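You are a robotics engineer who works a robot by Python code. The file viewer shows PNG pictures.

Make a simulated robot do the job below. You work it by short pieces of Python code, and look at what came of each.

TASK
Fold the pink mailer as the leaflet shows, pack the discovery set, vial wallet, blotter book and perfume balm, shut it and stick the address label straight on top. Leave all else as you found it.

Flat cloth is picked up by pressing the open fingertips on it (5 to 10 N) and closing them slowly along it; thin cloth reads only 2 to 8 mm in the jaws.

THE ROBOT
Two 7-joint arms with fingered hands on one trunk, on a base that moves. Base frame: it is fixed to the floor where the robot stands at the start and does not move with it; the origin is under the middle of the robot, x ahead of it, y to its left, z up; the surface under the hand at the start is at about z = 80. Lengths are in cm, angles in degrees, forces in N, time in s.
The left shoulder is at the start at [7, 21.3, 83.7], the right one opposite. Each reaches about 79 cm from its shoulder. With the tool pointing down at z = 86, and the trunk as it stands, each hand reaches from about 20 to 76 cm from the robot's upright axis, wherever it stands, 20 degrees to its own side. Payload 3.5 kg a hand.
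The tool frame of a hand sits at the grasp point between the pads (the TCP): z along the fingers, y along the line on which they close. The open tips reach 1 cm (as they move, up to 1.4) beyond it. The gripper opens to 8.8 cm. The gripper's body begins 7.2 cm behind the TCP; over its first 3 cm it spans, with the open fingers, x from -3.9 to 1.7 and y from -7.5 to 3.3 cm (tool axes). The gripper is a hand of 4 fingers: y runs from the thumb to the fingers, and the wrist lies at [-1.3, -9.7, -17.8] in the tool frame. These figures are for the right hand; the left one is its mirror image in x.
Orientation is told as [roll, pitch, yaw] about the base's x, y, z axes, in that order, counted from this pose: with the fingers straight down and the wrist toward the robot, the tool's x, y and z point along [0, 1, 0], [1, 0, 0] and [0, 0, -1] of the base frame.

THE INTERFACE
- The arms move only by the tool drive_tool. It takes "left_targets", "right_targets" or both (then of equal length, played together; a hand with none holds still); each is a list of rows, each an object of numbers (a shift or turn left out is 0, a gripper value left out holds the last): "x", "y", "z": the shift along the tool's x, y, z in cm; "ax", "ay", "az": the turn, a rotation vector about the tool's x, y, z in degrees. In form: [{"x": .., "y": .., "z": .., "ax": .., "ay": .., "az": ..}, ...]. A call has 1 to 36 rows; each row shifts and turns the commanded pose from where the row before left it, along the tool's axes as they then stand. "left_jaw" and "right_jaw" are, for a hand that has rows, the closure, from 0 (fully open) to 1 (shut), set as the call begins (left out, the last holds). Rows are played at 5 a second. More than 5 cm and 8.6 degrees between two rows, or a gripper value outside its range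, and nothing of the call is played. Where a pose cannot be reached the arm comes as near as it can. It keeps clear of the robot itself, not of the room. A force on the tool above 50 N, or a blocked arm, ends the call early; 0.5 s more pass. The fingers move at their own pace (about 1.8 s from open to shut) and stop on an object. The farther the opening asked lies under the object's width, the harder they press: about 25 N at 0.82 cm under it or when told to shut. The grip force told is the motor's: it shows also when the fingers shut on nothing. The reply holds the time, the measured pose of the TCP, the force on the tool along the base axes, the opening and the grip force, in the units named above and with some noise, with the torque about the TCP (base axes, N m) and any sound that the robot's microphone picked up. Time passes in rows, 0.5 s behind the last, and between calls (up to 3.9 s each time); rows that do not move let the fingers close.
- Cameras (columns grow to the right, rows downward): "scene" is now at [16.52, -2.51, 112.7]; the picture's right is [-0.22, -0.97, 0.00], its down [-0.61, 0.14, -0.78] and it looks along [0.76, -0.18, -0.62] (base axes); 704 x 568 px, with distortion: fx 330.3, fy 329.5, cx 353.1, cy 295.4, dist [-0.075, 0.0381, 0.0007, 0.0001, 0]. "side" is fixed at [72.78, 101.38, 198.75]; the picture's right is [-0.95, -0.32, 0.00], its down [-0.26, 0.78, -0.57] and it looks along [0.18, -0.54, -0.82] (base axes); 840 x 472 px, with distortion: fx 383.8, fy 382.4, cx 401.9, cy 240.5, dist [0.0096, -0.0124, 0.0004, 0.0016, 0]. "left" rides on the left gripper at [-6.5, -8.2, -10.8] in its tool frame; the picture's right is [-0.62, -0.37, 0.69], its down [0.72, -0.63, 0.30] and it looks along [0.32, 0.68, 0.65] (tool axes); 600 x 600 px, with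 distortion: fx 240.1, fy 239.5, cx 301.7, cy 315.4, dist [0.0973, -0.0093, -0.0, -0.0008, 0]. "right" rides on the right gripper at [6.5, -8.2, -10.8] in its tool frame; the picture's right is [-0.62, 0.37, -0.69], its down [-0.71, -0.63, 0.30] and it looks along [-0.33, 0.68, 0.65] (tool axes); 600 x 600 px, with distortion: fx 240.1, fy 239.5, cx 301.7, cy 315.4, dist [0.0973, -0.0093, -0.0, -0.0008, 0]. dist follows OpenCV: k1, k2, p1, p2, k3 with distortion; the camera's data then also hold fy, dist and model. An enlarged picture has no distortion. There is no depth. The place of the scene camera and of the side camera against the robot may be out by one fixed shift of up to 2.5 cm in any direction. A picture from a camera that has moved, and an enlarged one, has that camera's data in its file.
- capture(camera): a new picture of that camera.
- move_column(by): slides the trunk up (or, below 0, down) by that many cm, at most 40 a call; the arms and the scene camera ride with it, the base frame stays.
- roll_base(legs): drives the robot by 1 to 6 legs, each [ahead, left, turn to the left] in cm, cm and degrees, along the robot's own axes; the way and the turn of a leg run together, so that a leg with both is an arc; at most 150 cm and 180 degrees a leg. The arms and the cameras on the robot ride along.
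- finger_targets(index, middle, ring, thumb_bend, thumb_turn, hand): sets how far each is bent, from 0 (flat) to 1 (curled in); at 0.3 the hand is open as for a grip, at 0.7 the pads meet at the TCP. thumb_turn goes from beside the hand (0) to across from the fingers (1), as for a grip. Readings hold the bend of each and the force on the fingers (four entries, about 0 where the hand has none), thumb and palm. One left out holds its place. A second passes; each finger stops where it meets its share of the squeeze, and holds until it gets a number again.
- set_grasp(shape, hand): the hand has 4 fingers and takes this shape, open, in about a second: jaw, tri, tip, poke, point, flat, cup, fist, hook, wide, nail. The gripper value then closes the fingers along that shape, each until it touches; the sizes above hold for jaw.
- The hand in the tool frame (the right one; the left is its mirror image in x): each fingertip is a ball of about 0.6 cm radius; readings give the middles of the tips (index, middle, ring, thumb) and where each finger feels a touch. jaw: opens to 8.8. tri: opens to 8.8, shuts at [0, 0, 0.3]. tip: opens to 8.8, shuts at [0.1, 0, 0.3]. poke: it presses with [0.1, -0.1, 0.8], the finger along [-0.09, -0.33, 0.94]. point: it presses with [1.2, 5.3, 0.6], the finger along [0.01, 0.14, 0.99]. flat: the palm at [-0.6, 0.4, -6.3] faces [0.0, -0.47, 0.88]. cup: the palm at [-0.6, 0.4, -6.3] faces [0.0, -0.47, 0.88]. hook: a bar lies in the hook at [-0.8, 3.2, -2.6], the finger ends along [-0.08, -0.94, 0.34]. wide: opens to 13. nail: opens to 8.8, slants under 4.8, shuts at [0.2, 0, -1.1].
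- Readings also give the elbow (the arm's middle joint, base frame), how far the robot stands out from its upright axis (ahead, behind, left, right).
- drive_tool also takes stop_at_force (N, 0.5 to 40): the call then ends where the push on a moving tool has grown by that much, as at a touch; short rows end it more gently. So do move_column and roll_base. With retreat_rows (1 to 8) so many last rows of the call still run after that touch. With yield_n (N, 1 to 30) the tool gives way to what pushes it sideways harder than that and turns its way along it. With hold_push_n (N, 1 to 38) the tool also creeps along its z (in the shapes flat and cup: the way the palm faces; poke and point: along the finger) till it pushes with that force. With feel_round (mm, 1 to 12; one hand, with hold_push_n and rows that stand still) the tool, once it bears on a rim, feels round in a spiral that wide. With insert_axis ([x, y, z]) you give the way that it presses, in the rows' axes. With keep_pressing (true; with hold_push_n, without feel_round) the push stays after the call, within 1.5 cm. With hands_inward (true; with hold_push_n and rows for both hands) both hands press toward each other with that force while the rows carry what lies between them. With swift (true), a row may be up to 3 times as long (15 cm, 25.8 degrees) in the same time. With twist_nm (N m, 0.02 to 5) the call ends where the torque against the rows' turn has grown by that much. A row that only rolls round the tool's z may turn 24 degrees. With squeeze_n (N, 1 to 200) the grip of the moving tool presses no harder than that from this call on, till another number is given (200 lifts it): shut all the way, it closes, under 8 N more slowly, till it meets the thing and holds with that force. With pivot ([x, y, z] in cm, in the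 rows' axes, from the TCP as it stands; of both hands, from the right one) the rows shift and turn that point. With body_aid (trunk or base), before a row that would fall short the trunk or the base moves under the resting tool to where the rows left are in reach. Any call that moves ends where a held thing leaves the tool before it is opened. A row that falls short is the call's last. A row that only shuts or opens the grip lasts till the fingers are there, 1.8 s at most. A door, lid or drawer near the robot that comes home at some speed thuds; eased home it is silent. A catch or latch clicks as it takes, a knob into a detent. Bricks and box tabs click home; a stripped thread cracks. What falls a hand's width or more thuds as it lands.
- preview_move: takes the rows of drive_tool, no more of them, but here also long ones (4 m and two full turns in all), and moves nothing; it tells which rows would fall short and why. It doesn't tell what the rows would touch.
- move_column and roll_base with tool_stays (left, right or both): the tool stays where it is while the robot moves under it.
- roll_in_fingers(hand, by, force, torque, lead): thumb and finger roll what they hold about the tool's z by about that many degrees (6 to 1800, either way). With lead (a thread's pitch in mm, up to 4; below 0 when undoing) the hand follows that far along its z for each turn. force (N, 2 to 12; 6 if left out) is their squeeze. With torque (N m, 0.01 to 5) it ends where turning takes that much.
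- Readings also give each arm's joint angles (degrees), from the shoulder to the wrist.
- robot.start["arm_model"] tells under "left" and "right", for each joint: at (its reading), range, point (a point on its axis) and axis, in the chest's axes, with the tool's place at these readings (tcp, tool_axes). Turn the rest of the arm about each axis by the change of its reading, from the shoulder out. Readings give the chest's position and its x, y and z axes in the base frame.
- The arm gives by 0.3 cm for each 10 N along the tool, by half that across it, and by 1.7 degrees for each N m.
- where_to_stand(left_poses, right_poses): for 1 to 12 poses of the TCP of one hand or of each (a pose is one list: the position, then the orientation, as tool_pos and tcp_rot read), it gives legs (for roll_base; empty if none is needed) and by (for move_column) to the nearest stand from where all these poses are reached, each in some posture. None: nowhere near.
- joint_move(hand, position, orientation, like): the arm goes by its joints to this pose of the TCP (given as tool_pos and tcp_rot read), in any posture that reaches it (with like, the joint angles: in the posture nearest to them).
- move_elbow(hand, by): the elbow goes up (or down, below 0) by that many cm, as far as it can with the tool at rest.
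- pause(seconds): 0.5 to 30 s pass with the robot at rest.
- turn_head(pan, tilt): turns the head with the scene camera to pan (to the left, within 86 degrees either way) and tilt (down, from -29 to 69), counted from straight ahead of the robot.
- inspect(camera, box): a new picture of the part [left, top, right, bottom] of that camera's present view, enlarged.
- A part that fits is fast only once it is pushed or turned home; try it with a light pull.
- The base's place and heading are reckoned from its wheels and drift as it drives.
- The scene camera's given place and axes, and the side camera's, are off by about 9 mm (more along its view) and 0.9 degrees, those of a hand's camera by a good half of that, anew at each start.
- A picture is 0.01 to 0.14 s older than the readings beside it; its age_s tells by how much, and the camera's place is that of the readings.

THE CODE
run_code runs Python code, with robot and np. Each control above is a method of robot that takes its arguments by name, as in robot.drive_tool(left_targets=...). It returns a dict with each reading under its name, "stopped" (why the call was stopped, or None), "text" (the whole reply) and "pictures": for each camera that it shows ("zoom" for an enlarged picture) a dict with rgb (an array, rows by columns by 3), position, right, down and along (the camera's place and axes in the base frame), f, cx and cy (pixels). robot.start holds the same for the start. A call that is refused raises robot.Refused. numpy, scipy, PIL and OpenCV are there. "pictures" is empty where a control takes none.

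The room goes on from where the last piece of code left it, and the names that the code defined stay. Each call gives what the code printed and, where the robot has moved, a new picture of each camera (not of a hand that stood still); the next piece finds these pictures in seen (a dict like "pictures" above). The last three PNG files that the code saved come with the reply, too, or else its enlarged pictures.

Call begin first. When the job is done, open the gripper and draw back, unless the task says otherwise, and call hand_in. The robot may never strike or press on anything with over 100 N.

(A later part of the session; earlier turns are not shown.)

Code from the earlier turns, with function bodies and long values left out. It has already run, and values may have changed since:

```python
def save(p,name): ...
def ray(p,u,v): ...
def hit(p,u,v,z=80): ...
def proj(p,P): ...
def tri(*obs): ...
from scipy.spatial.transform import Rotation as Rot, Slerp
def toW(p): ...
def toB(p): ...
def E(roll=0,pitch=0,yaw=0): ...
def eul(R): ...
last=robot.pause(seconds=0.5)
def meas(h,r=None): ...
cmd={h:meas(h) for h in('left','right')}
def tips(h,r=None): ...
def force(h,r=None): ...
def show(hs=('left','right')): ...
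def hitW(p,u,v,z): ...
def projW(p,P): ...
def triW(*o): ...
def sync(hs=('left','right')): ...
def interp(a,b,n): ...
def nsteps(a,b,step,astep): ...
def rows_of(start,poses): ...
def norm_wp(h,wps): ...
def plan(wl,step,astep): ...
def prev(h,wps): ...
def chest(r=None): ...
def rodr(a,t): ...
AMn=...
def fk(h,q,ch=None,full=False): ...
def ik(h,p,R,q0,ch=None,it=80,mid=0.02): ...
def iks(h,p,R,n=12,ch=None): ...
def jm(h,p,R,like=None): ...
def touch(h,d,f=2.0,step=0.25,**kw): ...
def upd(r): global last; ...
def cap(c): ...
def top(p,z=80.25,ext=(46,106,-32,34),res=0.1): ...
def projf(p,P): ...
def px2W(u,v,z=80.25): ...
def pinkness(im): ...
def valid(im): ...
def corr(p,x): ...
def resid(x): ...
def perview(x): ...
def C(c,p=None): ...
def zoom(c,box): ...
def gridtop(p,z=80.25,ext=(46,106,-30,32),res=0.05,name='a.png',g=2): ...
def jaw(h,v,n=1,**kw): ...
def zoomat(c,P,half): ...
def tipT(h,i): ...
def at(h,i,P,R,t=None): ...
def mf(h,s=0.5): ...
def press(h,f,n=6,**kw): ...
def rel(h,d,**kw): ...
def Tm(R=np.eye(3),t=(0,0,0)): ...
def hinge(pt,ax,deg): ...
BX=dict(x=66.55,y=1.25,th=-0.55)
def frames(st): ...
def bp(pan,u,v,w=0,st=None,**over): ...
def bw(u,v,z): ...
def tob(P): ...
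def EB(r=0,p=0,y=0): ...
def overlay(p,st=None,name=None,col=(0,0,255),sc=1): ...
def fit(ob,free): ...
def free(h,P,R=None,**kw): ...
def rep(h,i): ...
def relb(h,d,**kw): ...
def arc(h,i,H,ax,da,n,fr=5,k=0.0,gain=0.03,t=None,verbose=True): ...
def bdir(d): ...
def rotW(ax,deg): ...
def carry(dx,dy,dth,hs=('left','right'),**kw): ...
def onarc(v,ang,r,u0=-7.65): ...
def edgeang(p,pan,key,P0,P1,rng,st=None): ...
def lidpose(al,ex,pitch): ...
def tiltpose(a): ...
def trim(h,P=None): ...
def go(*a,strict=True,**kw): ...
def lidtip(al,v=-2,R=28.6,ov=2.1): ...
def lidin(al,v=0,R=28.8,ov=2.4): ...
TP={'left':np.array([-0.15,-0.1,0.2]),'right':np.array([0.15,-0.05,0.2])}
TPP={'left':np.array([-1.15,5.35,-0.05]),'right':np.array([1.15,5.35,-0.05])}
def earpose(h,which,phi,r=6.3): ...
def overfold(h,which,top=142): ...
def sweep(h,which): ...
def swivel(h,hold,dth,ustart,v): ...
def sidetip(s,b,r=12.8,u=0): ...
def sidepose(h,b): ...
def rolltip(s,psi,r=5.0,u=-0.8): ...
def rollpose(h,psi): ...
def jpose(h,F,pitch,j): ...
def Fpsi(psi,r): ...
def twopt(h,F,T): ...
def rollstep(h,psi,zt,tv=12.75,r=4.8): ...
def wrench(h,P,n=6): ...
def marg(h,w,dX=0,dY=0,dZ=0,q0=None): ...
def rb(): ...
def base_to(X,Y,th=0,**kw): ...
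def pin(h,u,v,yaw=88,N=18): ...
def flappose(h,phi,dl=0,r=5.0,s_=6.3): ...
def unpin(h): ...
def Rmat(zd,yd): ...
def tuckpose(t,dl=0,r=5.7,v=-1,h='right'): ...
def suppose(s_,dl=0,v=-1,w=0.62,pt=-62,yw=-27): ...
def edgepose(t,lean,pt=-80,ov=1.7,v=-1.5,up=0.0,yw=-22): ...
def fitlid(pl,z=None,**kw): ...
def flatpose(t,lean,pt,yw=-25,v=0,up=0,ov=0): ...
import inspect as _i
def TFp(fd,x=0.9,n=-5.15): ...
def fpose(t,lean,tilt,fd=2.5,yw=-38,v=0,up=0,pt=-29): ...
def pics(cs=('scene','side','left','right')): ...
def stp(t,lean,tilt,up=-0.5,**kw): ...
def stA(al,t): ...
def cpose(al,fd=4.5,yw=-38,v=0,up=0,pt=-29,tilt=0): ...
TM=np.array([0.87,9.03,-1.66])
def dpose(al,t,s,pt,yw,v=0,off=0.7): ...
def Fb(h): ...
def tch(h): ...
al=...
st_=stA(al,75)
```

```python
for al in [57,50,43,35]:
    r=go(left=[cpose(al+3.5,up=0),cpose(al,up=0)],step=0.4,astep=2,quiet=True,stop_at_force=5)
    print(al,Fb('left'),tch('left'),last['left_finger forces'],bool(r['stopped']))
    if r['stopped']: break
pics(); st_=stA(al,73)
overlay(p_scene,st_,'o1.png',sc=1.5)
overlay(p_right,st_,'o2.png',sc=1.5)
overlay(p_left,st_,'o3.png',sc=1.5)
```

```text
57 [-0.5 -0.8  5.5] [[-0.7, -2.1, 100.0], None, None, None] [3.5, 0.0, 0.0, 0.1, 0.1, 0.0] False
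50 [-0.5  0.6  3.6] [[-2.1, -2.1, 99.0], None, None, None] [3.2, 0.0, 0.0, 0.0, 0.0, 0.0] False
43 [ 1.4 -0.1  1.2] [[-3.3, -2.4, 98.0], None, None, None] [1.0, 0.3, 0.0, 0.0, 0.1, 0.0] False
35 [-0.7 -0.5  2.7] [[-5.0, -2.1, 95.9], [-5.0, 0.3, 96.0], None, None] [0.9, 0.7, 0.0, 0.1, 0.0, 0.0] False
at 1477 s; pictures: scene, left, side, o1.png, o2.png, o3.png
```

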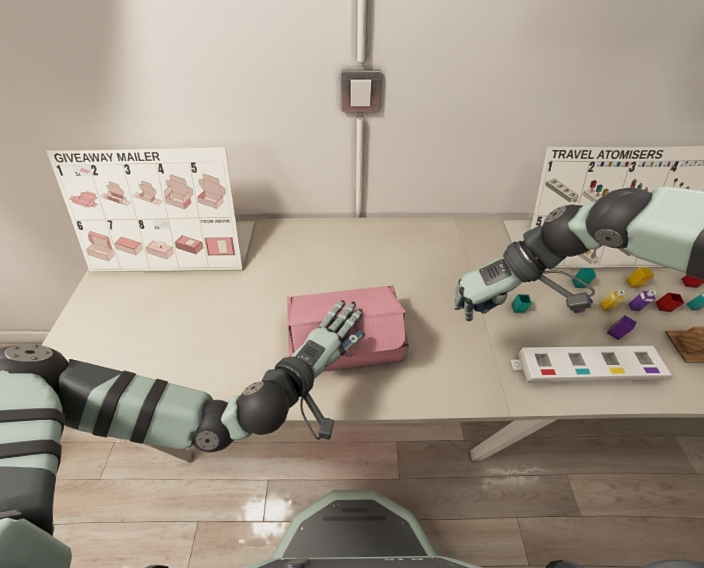

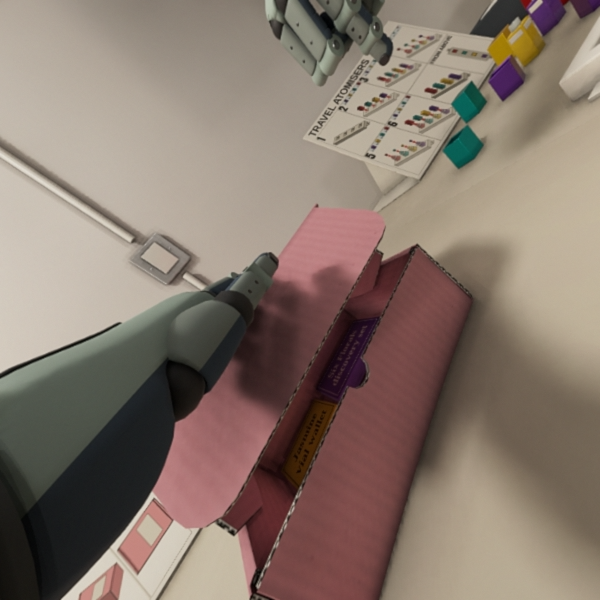

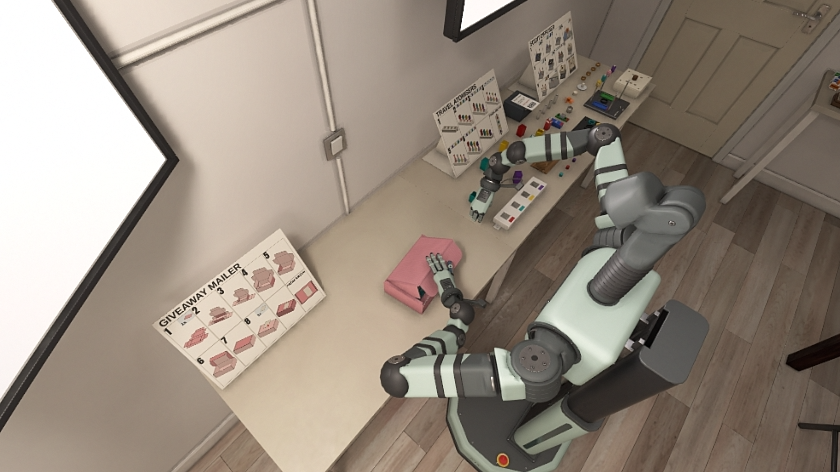

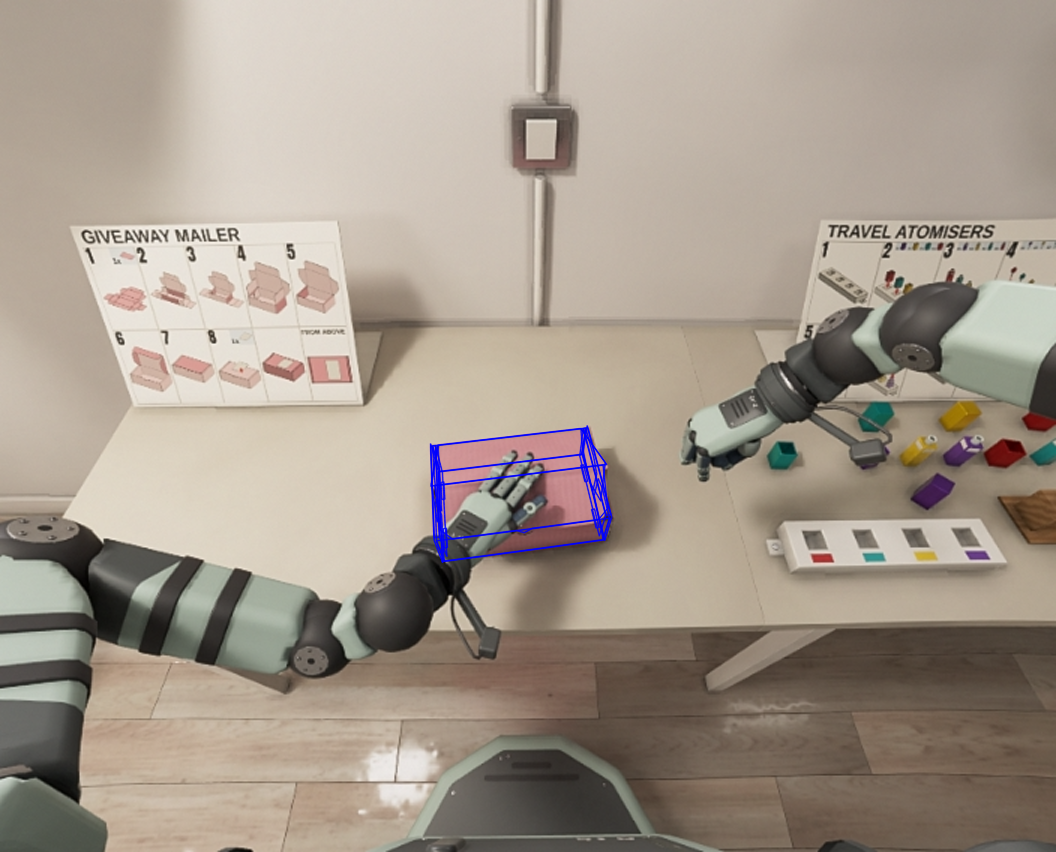

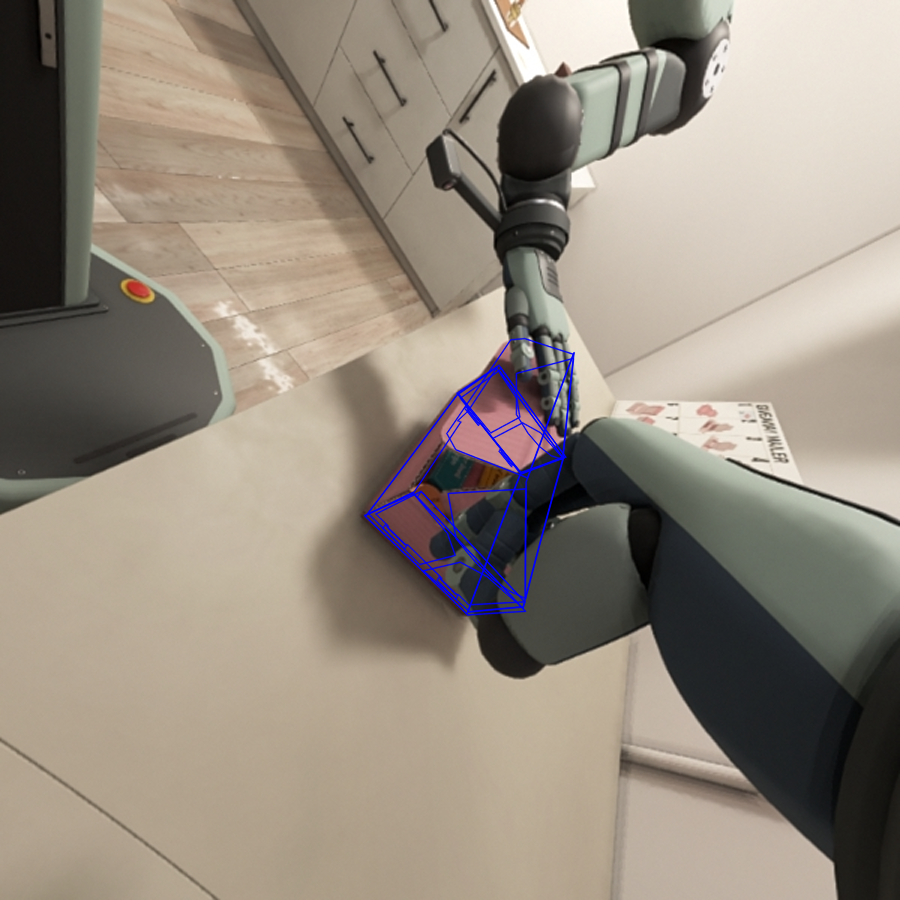

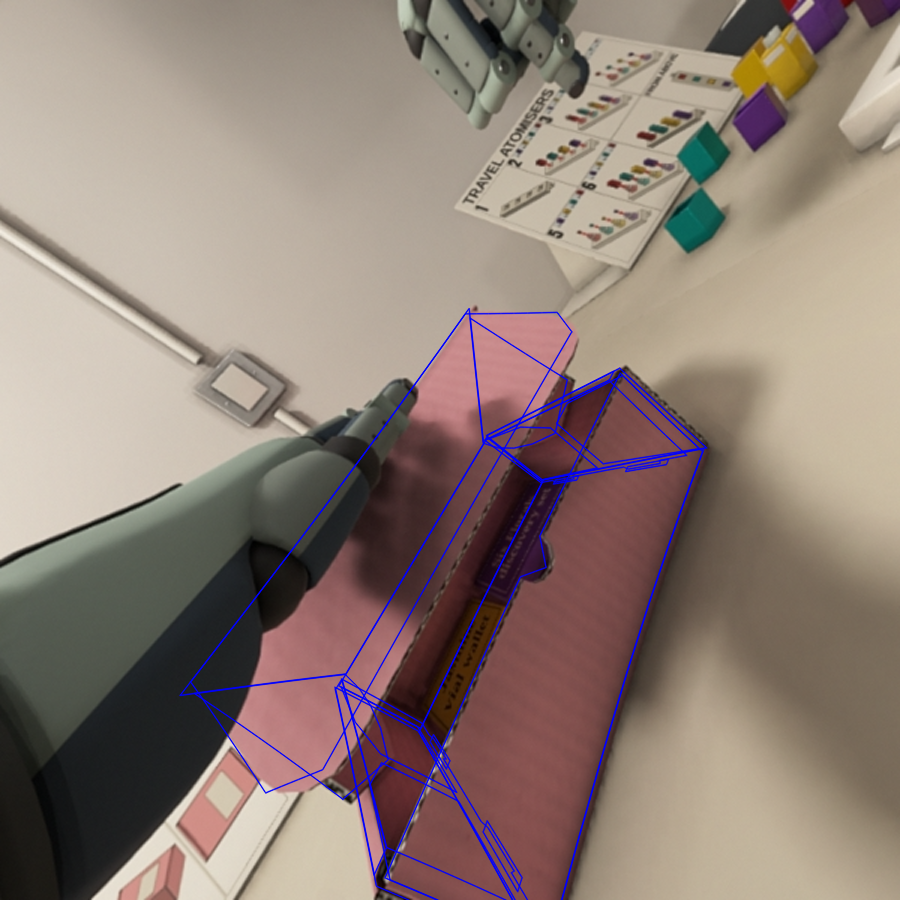

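```python
for al in [28,21,15,10]:
    r=go(left=[cpose(al+3,up=0),cpose(al,up=0)],step=0.4,astep=2,quiet=True,stop_at_force=5)
    print(al,Fb('left'),tch('left'),last['left_finger forces'],bool(r['stopped']))
    if r['stopped']: break
pics(); overlay(p_left,stA(al,76),'o1.png',sc=1.5)
go(left=[cpose(a) for a in (15,22,30,38,44)]+[cpose(48,up=1.5)],step=0.6,astep=2,quiet=True)
print(Fb('left'),tch('left'))
pics(); st_=stA(42,76)
overlay(p_right,st_,'o2.png',sc=1.5)
overlay(p_left,st_,'o3.png',sc=1.5)
```

```text
28 [ 0.5 -1.   1.5] [[-5.9, -2.2, 94.4], None, None, None] [1.6, 0.0, 0.0, 0.1, 0.0, 0.1] False
21 [1.  0.1 1.2] [[-6.4, -2.6, 92.4], None, None, None] [1.4, 0.1, 0.0, 0.0, 0.0, 0.0] False
15 [0.7 1.5 1.3] [[-6.7, -2.5, 91.1], None, None, None] [1.1, 0.0, 0.0, 0.1, 0.0, 0.0] False
10 [ 1.5 -1.3  0.9] [[-7.0, -2.4, 89.9], None, None, None] [1.2, 0.0, 0.0, 0.0, 0.0, 0.0] False
[ 0.2  0.5 -0.1] None
at 1487 s; pictures: scene, left, side, o1.png, o2.png, o3.png
```

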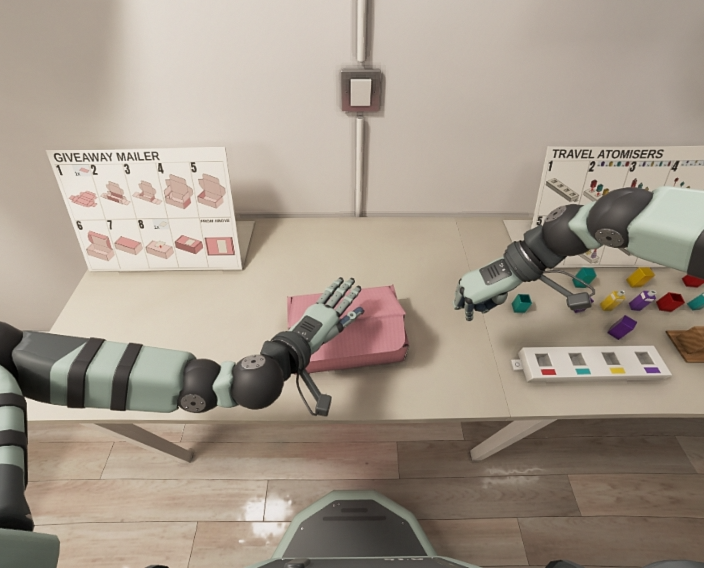

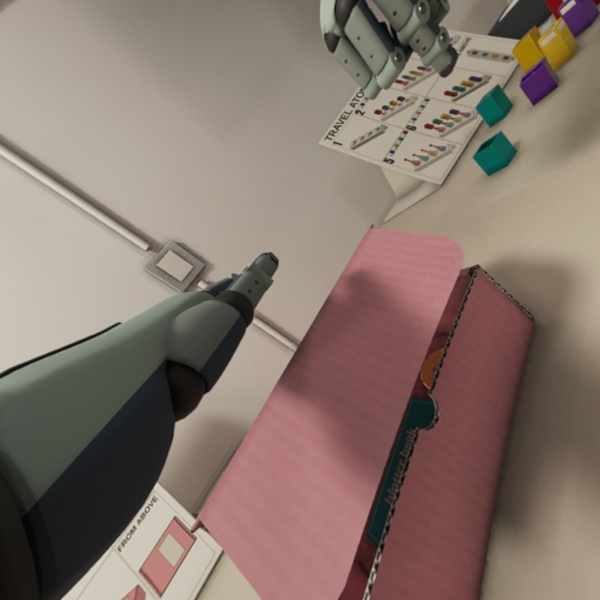

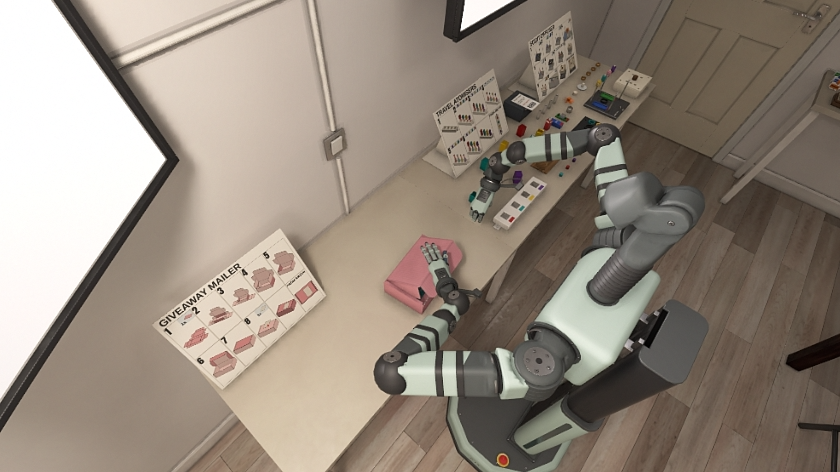

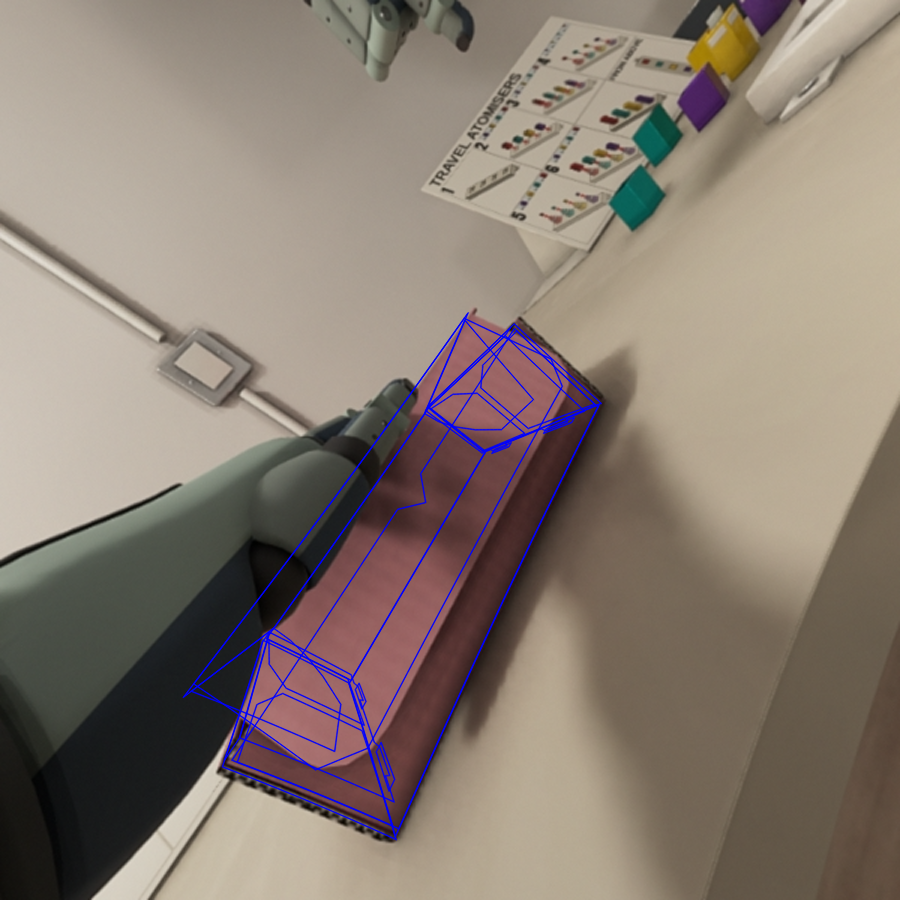

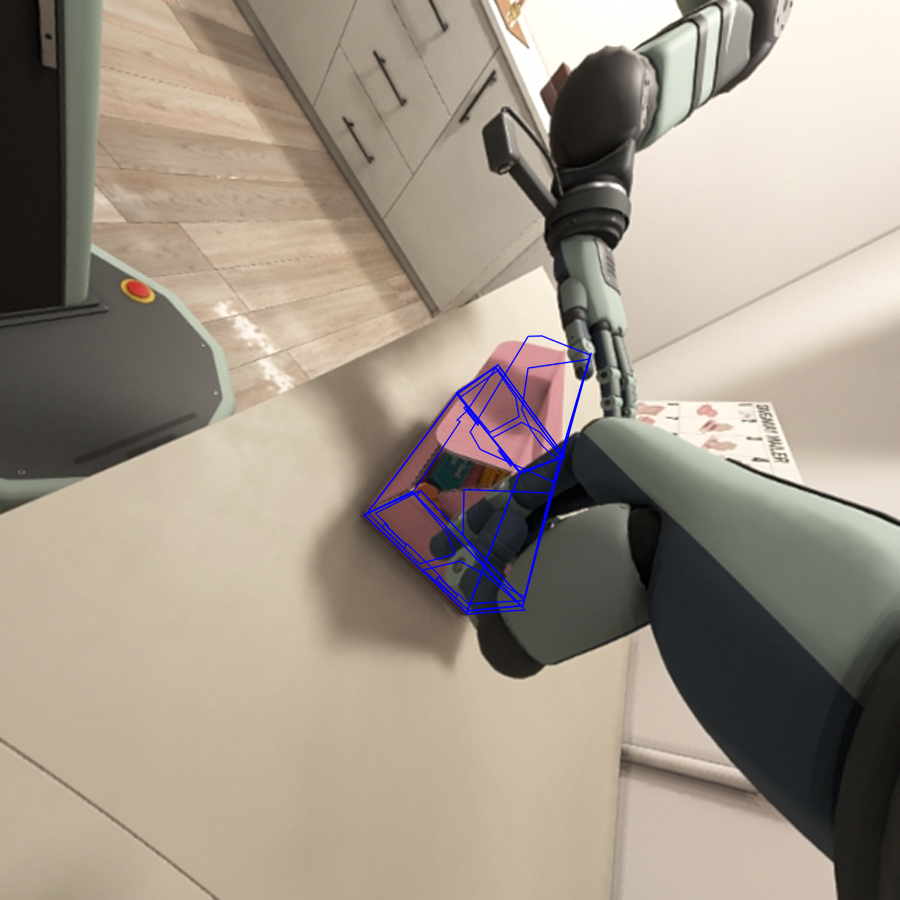

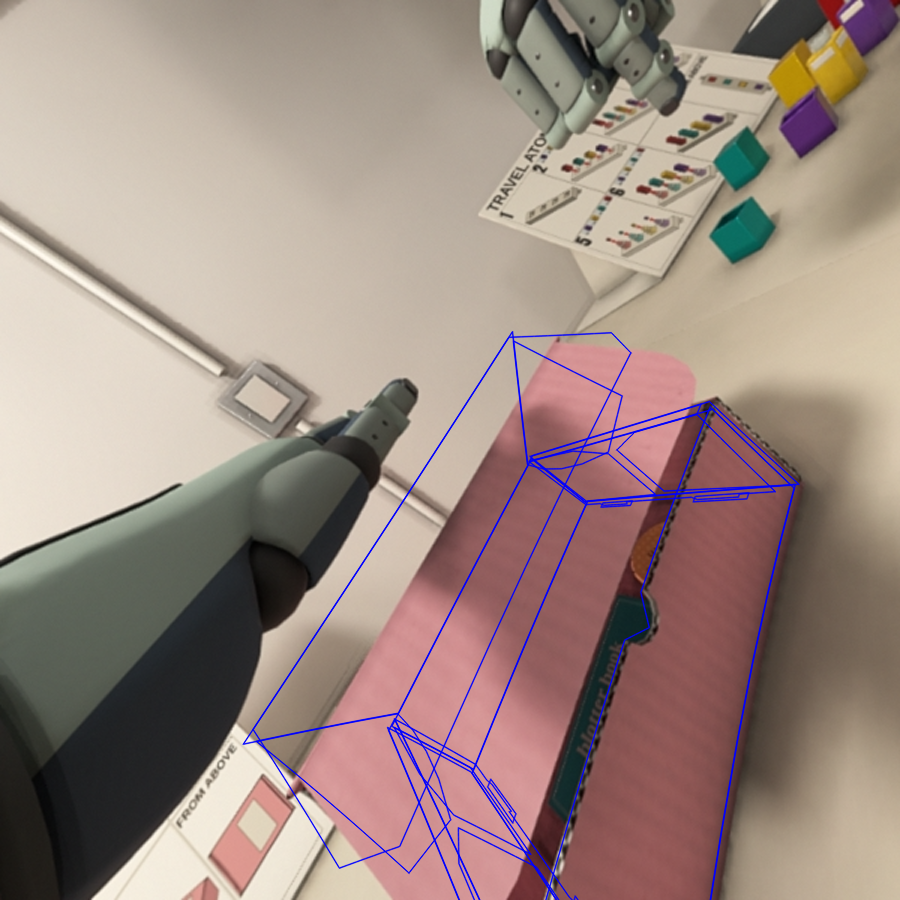

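```python
fit([(p_left,'lid',29.85,-10.75,(558/1.5,340/1.5)),(p_left,'lid',29.85,10.75,(290/1.5,790/1.5))],['lid'])
print('alpha',180-BX['lid']-BX['back'])
BX['tuck']=76
print(np.round(last['right_fingertips'],2),TP,TPP)
def margb(h,w,X,Y,th,dZ=0,q0=None):
    c=chest(); x,y,t=rb(); Q=rotW([0,0,1],th-t); pos=np.array([X,Y,0])+Q@(c[0]-[x,y,0])+[0,0,dZ]
    q0=np.array(last[h+'_joint angles']) if q0 is None else q0; q,e,pts=ik(h,np.array(w[0],float),w[1],q0,(pos,Q@c[1]))
    rg=AMn[h]['rg']; return 'e %.2f m %.0f d %.1f q %s elb %s'%(e,np.min(np.minimum(q-rg[:,0],rg[:,1]-q)),np.linalg.norm(pts[5]-pts[1]),q.round(0),pts[3].round(0))
for S in [(13.8,0.4,0),(15,0,12),(16,-3,15)]:
    print('stand',S)
    for v in (0,-4):
        for yw,pt in ((90,-15),(80,-15)):
            w=at('right',0,bw(8.3,v,85.5),EB(0,pt,yw),TP['right']); print('  R',v,yw,margb('right',w,*S))
        for al,t in ((32,76),(17,100)):
            w=dpose(al,t,4.5,0,-35,v=v); print('  L',v,al,margb('left',w,*S))
overlay(p_left,BX,'o3.png',sc=1.5); overlay(p_right,BX,'o2.png',sc=1.5)
```

```text
{'lid': 56.26} res [-0.23  0.09  0.1   0.12]
alpha 32.49000000000001
[[ 0.19  0.15  0.31]
 [-0.73 -0.28 -3.85]
 [-2.09 -0.63 -4.55]
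 [ 0.47 -0.4  -3.33]] {'left': array([-0.15, -0.1 ,  0.2 ]), 'right': array([ 0.15, -0.05,  0.2 ])} {'left': array([-1.15,  5.35, -0.05]), 'right': array([ 1.15,  5.35, -0.05])}
stand (13.8, 0.4, 0)
  R 0 90 e 1.04 m 9 d 59.2 q [  75.   -6.   51.   11.   -0.  -68. -103.] elb [ 49. -16. 110.]
  R 0 80 e 0.00 m 24 d 58.3 q [ 80.   1.  45.  29. -13. -53. -86.] elb [ 50. -20. 112.]
  L 0 32 e 0.00 m 3 d 25.2 q [116.  12.  51. 141.  49.  44.  -0.] elb [ 48.  25. 131.]
  L 0 17 e 0.00 m 11 d 28.5 q [102.  17.  50. 133.  44.  51. -16.] elb [ 50.  27. 124.]
  R -4 90 e 0.97 m 9 d 59.2 q [  75.   -2.   51.   11.   -0.  -71. -105.] elb [ 49. -18. 110.]
  R -4 80 e 0.00 m 27 d 58.2 q [ 80.   5.  44.  29. -15. -55. -87.] elb [ 50. -22. 112.]
  L -4 32 e 0.00 m 9 d 27.6 q [115.   4.  55. 135.  53.  40.   6.] elb [ 49.  21. 131.]
  L -4 17 e 0.00 m 16 d 30.6 q [101.   8.  53. 128.  50.  48.  -7.] elb [ 50.  23. 124.]
stand (15, 0, 12)
  R 0 90 e 0.00 m 41 d 55.2 q [ 88.  18.  32.  50. -28. -47. -82.] elb [ 56. -22. 116.]
  R 0 80 e 0.00 m 45 d 52.9 q [ 93.  22.  32.  63. -23. -33. -82.] elb [ 56. -24. 119.]
  L 0 32 e 0.00 m 10 d 28.1 q [111.   7.  59. 134.  49.  40. -12.] elb [ 45.  28. 129.]
  L 0 17 e 0.00 m 17 d 31.1 q [ 97.  11.  58. 127.  44.  47. -27.] elb [ 46.  31. 122.]
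  R -4 90 e 0.00 m 45 d 55.1 q [ 88.  22.  31.  49. -31. -50. -83.] elb [ 56. -24. 116.]
  R -4 80 e 0.00 m 49 d 52.8 q [ 93.  26.  29.  62. -26. -36. -83.] elb [ 56. -26. 119.]
  L -4 32 e 0.00 m 16 d 30.4 q [110.  -1.  63. 128.  53.  37.  -6.] elb [ 46.  24. 128.]
  L -4 17 e 0.00 m 23 d 33.2 q [ 96.   2.  61. 121.  50.  45. -20.] elb [ 47.  26. 121.]
stand (16, -3, 15)
  R 0 90 e 0.00 m 43 d 53.8 q [ 91.  20.  31.  58. -27. -40. -83.] elb [ 58. -24. 118.]
  R 0 80 e 0.00 m 46 d 51.5 q [ 95.  23.  32.  69. -21. -27. -83.] elb [ 58. -25. 120.]
  L 0 32 e 0.00 m 8 d 27.1 q [110.  12.  58. 136.  45.  40. -20.] elb [ 44.  30. 128.]
  L 0 17 e 0.00 m 15 d 30.2 q [ 96.  16.  57. 129.  39.  47. -36.] elb [ 44.  32. 121.]
  R -4 90 e 0.00 m 47 d 53.5 q [ 92.  24.  28.  58. -30. -43. -84.] elb [ 58. -26. 118.]
  R -4 80 e 0.00 m 51 d 51.2 q [ 96.  28.  29.  70. -24. -30. -84.] elb [ 58. -27. 120.]
  L -4 32 e 0.00 m 13 d 29.1 q [109.   3.  62. 131.  50.  39. -12.] elb [ 45.  25. 128.]
  L -4 17 e 0.00 m 20 d 32.0 q [ 96.   6.  60. 124.  46.  46. -27.] elb [ 46.  27. 121.]
at 1487 s; pictures: o3.png, o2.png
```

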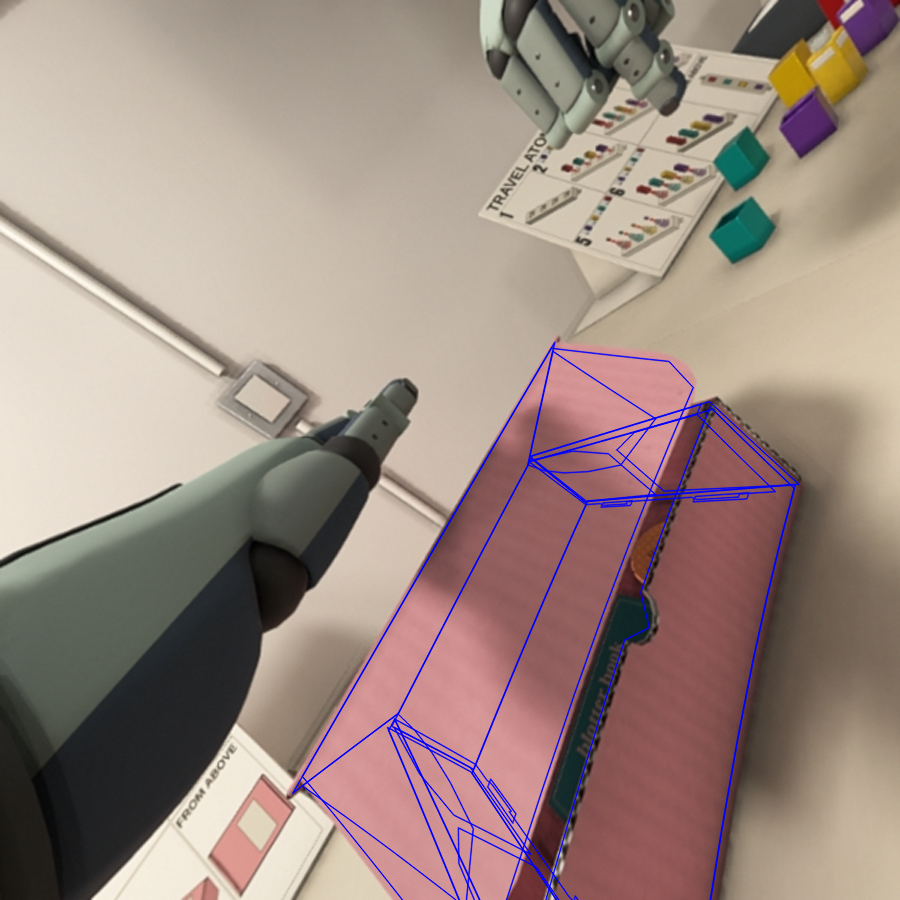

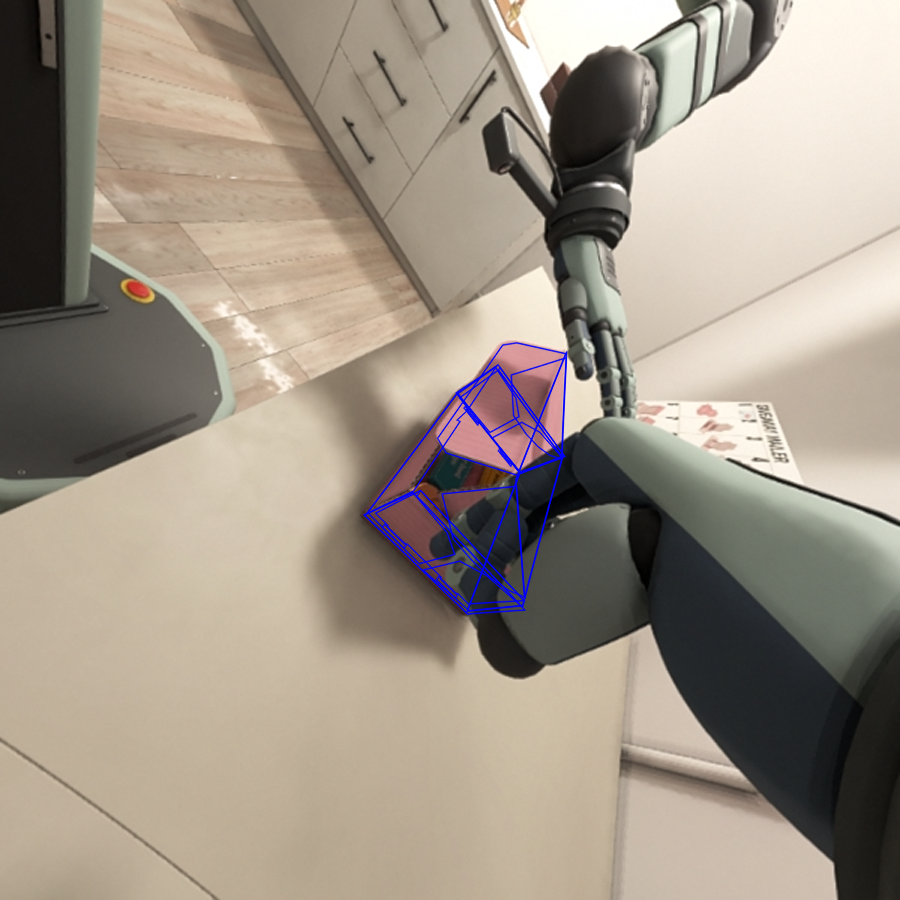

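```python
go(left=[cmd['left'][0]+[1,0,2]],right=[cmd['right'][0]+[0,0,6]],step=1.5,quiet=True)
base_to(15,0,12)
RB=rodr(bdir([0,1,0]),np.radians(8))@EB(0,0,88)
wR=at('right',0,bw(10.5,-3,96),RB,TP['right']); print(marg('right',wR), marg('right',at('right',0,bw(8.3,-3,85.5),RB,TP['right'])))
wl1=at('left',0,bw(-7,-3,101),EB(0,-12,-36),TM); wl2=dpose(32.5,76,4.5,0,-35,v=-3,off=3)
print(marg('left',wl1),marg('left',wl2))
go(left=[wl1],right=[(wR[0]+[0,0,6],RB)],step=1.5,astep=4,quiet=True)
go(left=[wl2],right=[wR],step=1.2,astep=4,quiet=True)
show(); pics()
overlay(p_scene,BX,'o1.png',sc=1.5);overlay(p_right,BX,'o2.png',sc=1.5);overlay(p_left,BX,'o3.png',sc=1.5)
```

```text
robot [15.06 -0.71 12.3 ]
e 0.00 m 37 d 56.5 q [102.  14.  29.  45. -14. -64. -73.] elb [ 56. -19. 124.] e 0.00 m 36 d 56.6 q [ 90.  13.  26.  43. -17. -56. -77.] elb [ 56. -19. 118.]
e 0.00 m 9 d 27.5 q [116.   6.  64. 135.  50.  46.  -9.] elb [ 44.  28. 132.] e 0.00 m 11 d 28.6 q [113.  -2.  63. 133.  54.  37.  -0.] elb [ 45.  24. 131.]
left p [47.6   0.72 92.89] rpy [  0.4  -0.2 -27.4] F [-0.4  0.8 -0.1] open 0.0 ff [0.0, 0.1, 0.0, 0.1, 0.0, 0.0]
right p [77.02  0.38 96.17] rpy [ 7.7  0.  95.4] F [-0.6  0.7 -0.9] open 0.01 ff [0.1, 0.0, 0.1, 0.0, 0.0, 0.1]
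at 1494 s; pictures: scene, right, left, side, o1.png, o2.png, o3.png
```

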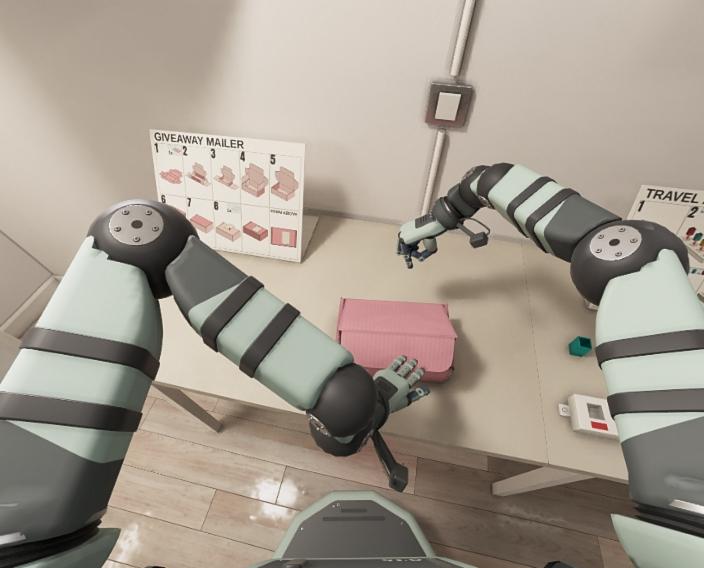

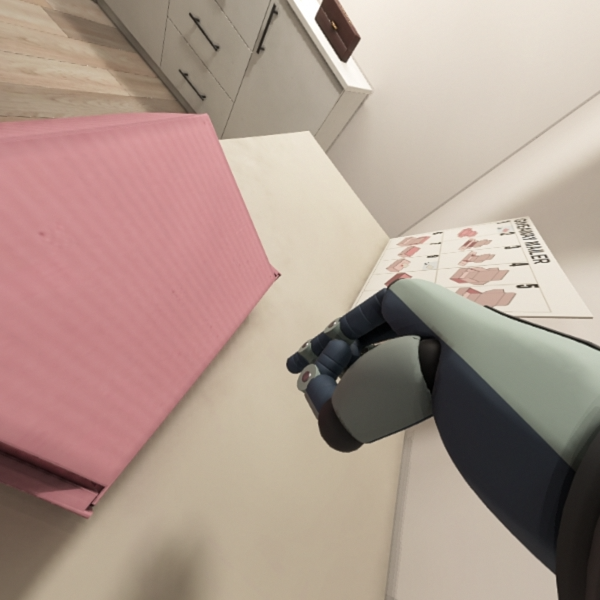

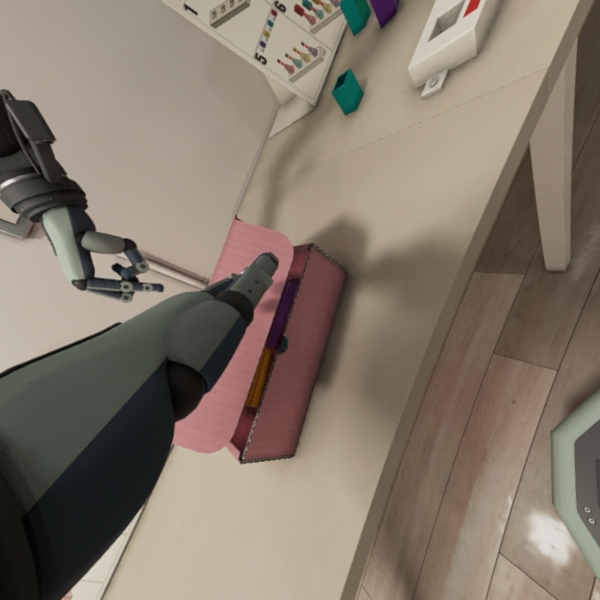

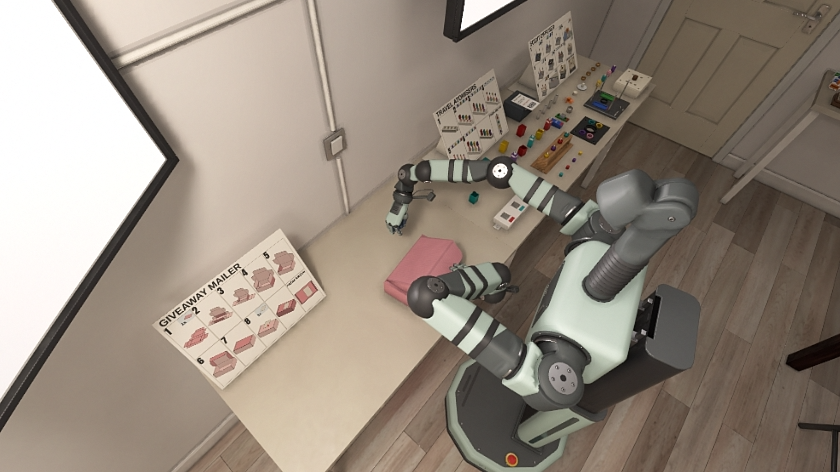

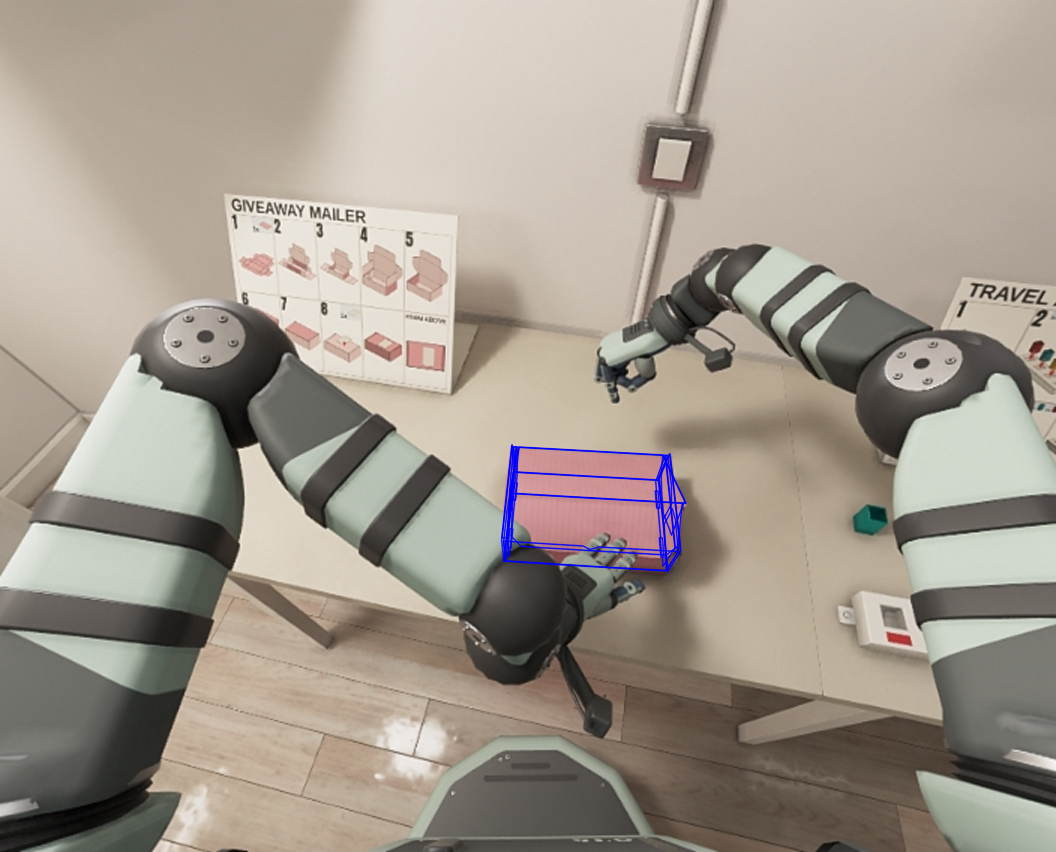

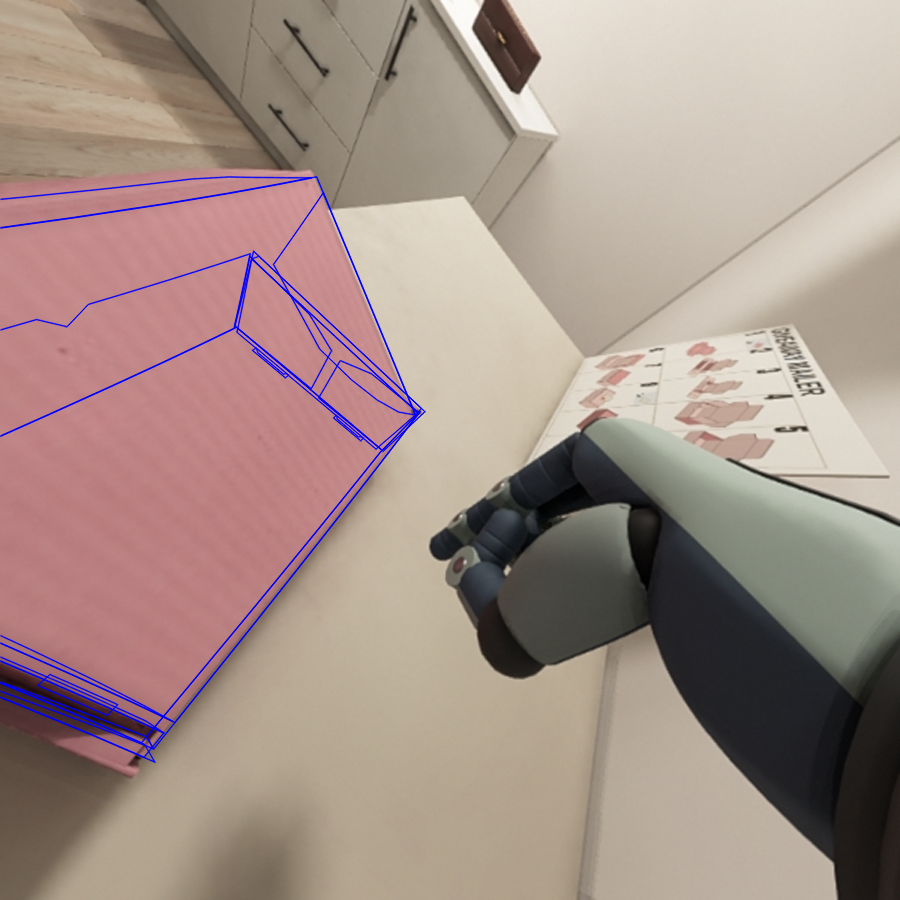

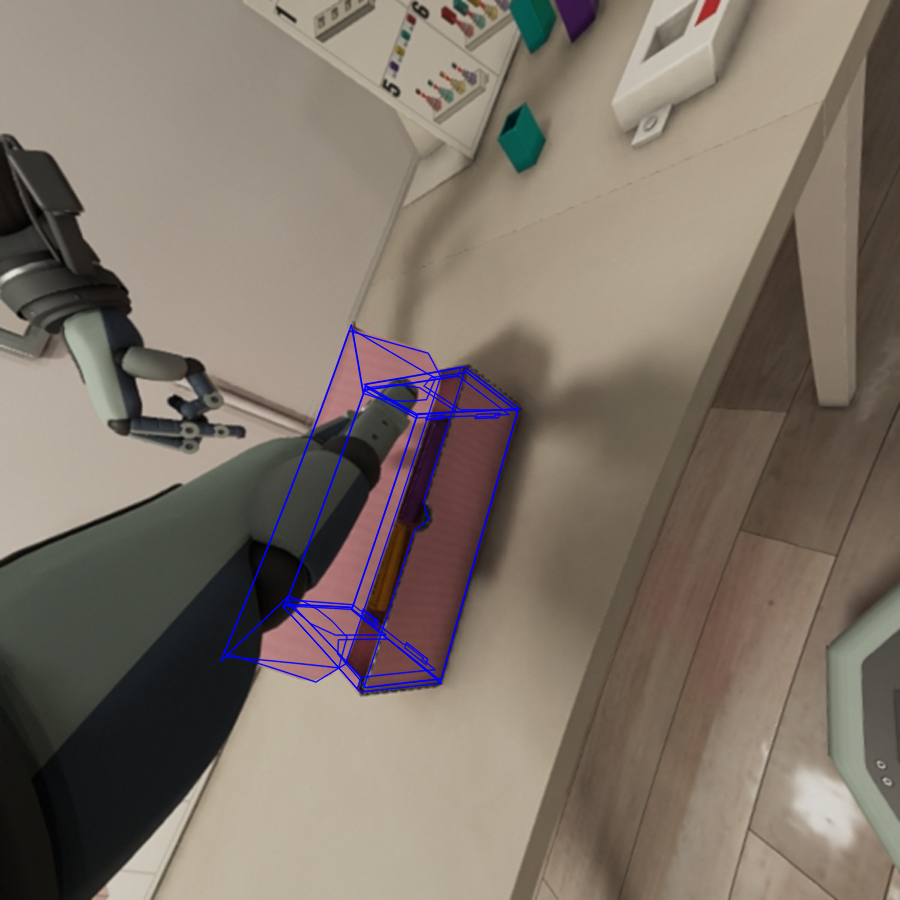

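```python
go(right=[at('right',0,bw(9.3,-2.3,88),RB,TP['right']),at('right',0,bw(9.0,-2.3,85.3),RB,TP['right'])],step=1.0,quiet=True,stop_at_force=3)
r=go(right=[at('right',0,bw(8.25,-2.3,85.3),RB,TP['right'])],step=0.25,quiet=True,stop_at_force=2); print(Fb('right'),tch('right'),tob(tips('right')[0]).round(2))
def dp(al,t,off=0.7,s0=4.7):
    s=s0-0.6*np.radians((t-al)-43.5); return dpose(al,t,s,0,-35,v=-3,off=off)
go(left=[dp(32.5,76,1.2)],step=0.5,quiet=True)
for al,t in [(32.5,76),(32,83),(31,90),(30,97),(29,103)]:
    r=go(left=[dp(al,t)],step=0.25,quiet=True,stop_at_force=8)
    print(al,t,Fb('left'),tch('left'),last['left_finger forces'][:3],'R',Fb('right'),tch('right'),bool(r['stopped']))
    if r['stopped']: break
pics(); st_=stA(al,t)
overlay(p_scene,st_,'o1.png',sc=1.5);overlay(p_right,st_,'o2.png',sc=1.5)
z=zoom('left',[200,200,420,480]); overlay(z,st_,'o3.png')
```

```text
[ 1.4  0.5 -0.2] None [ 8.34 -2.04 85.18]
32.5 76 [-0.8  0.1  0.4] [None, None, [-7.9, -1.3, 93.1], None] [0.0, 0.1, 0.9] R [-0.1 -0.4  1.5] None False
32 83 [-1.6 -0.2  0.1] [None, None, [-7.6, -1.2, 92.7], None] [0.0, 0.1, 1.6] R [ 0.1  0.9 -0.1] [[8.0, -1.5, 86.5], None, None, None] False
31 90 [-2.2 -0.5  1.5] [None, None, [-7.3, -1.1, 91.7], None] [0.1, 0.0, 2.0] R [ 1.3  0.9 -0.6] [[7.8, -1.6, 86.8], None, None, None] False
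30 97 [-3.   0.8  1. ] [None, None, [-6.8, -1.0, 91.2], None] [0.0, 0.0, 3.4] R [ 2.6  0.2 -0.5] [[7.9, -1.4, 86.8], None, None, None] False
29 103 [-3.1 -0.2  1.3] [None, None, [-6.4, -1.1, 91.0], None] [0.0, 0.0, 3.3] R [ 3.2  1.2 -0.4] [[7.9, -1.6, 87.0], None, None, None] False
at 1507 s; pictures: scene, right, left, side, o1.png, o2.png, o3.png
```

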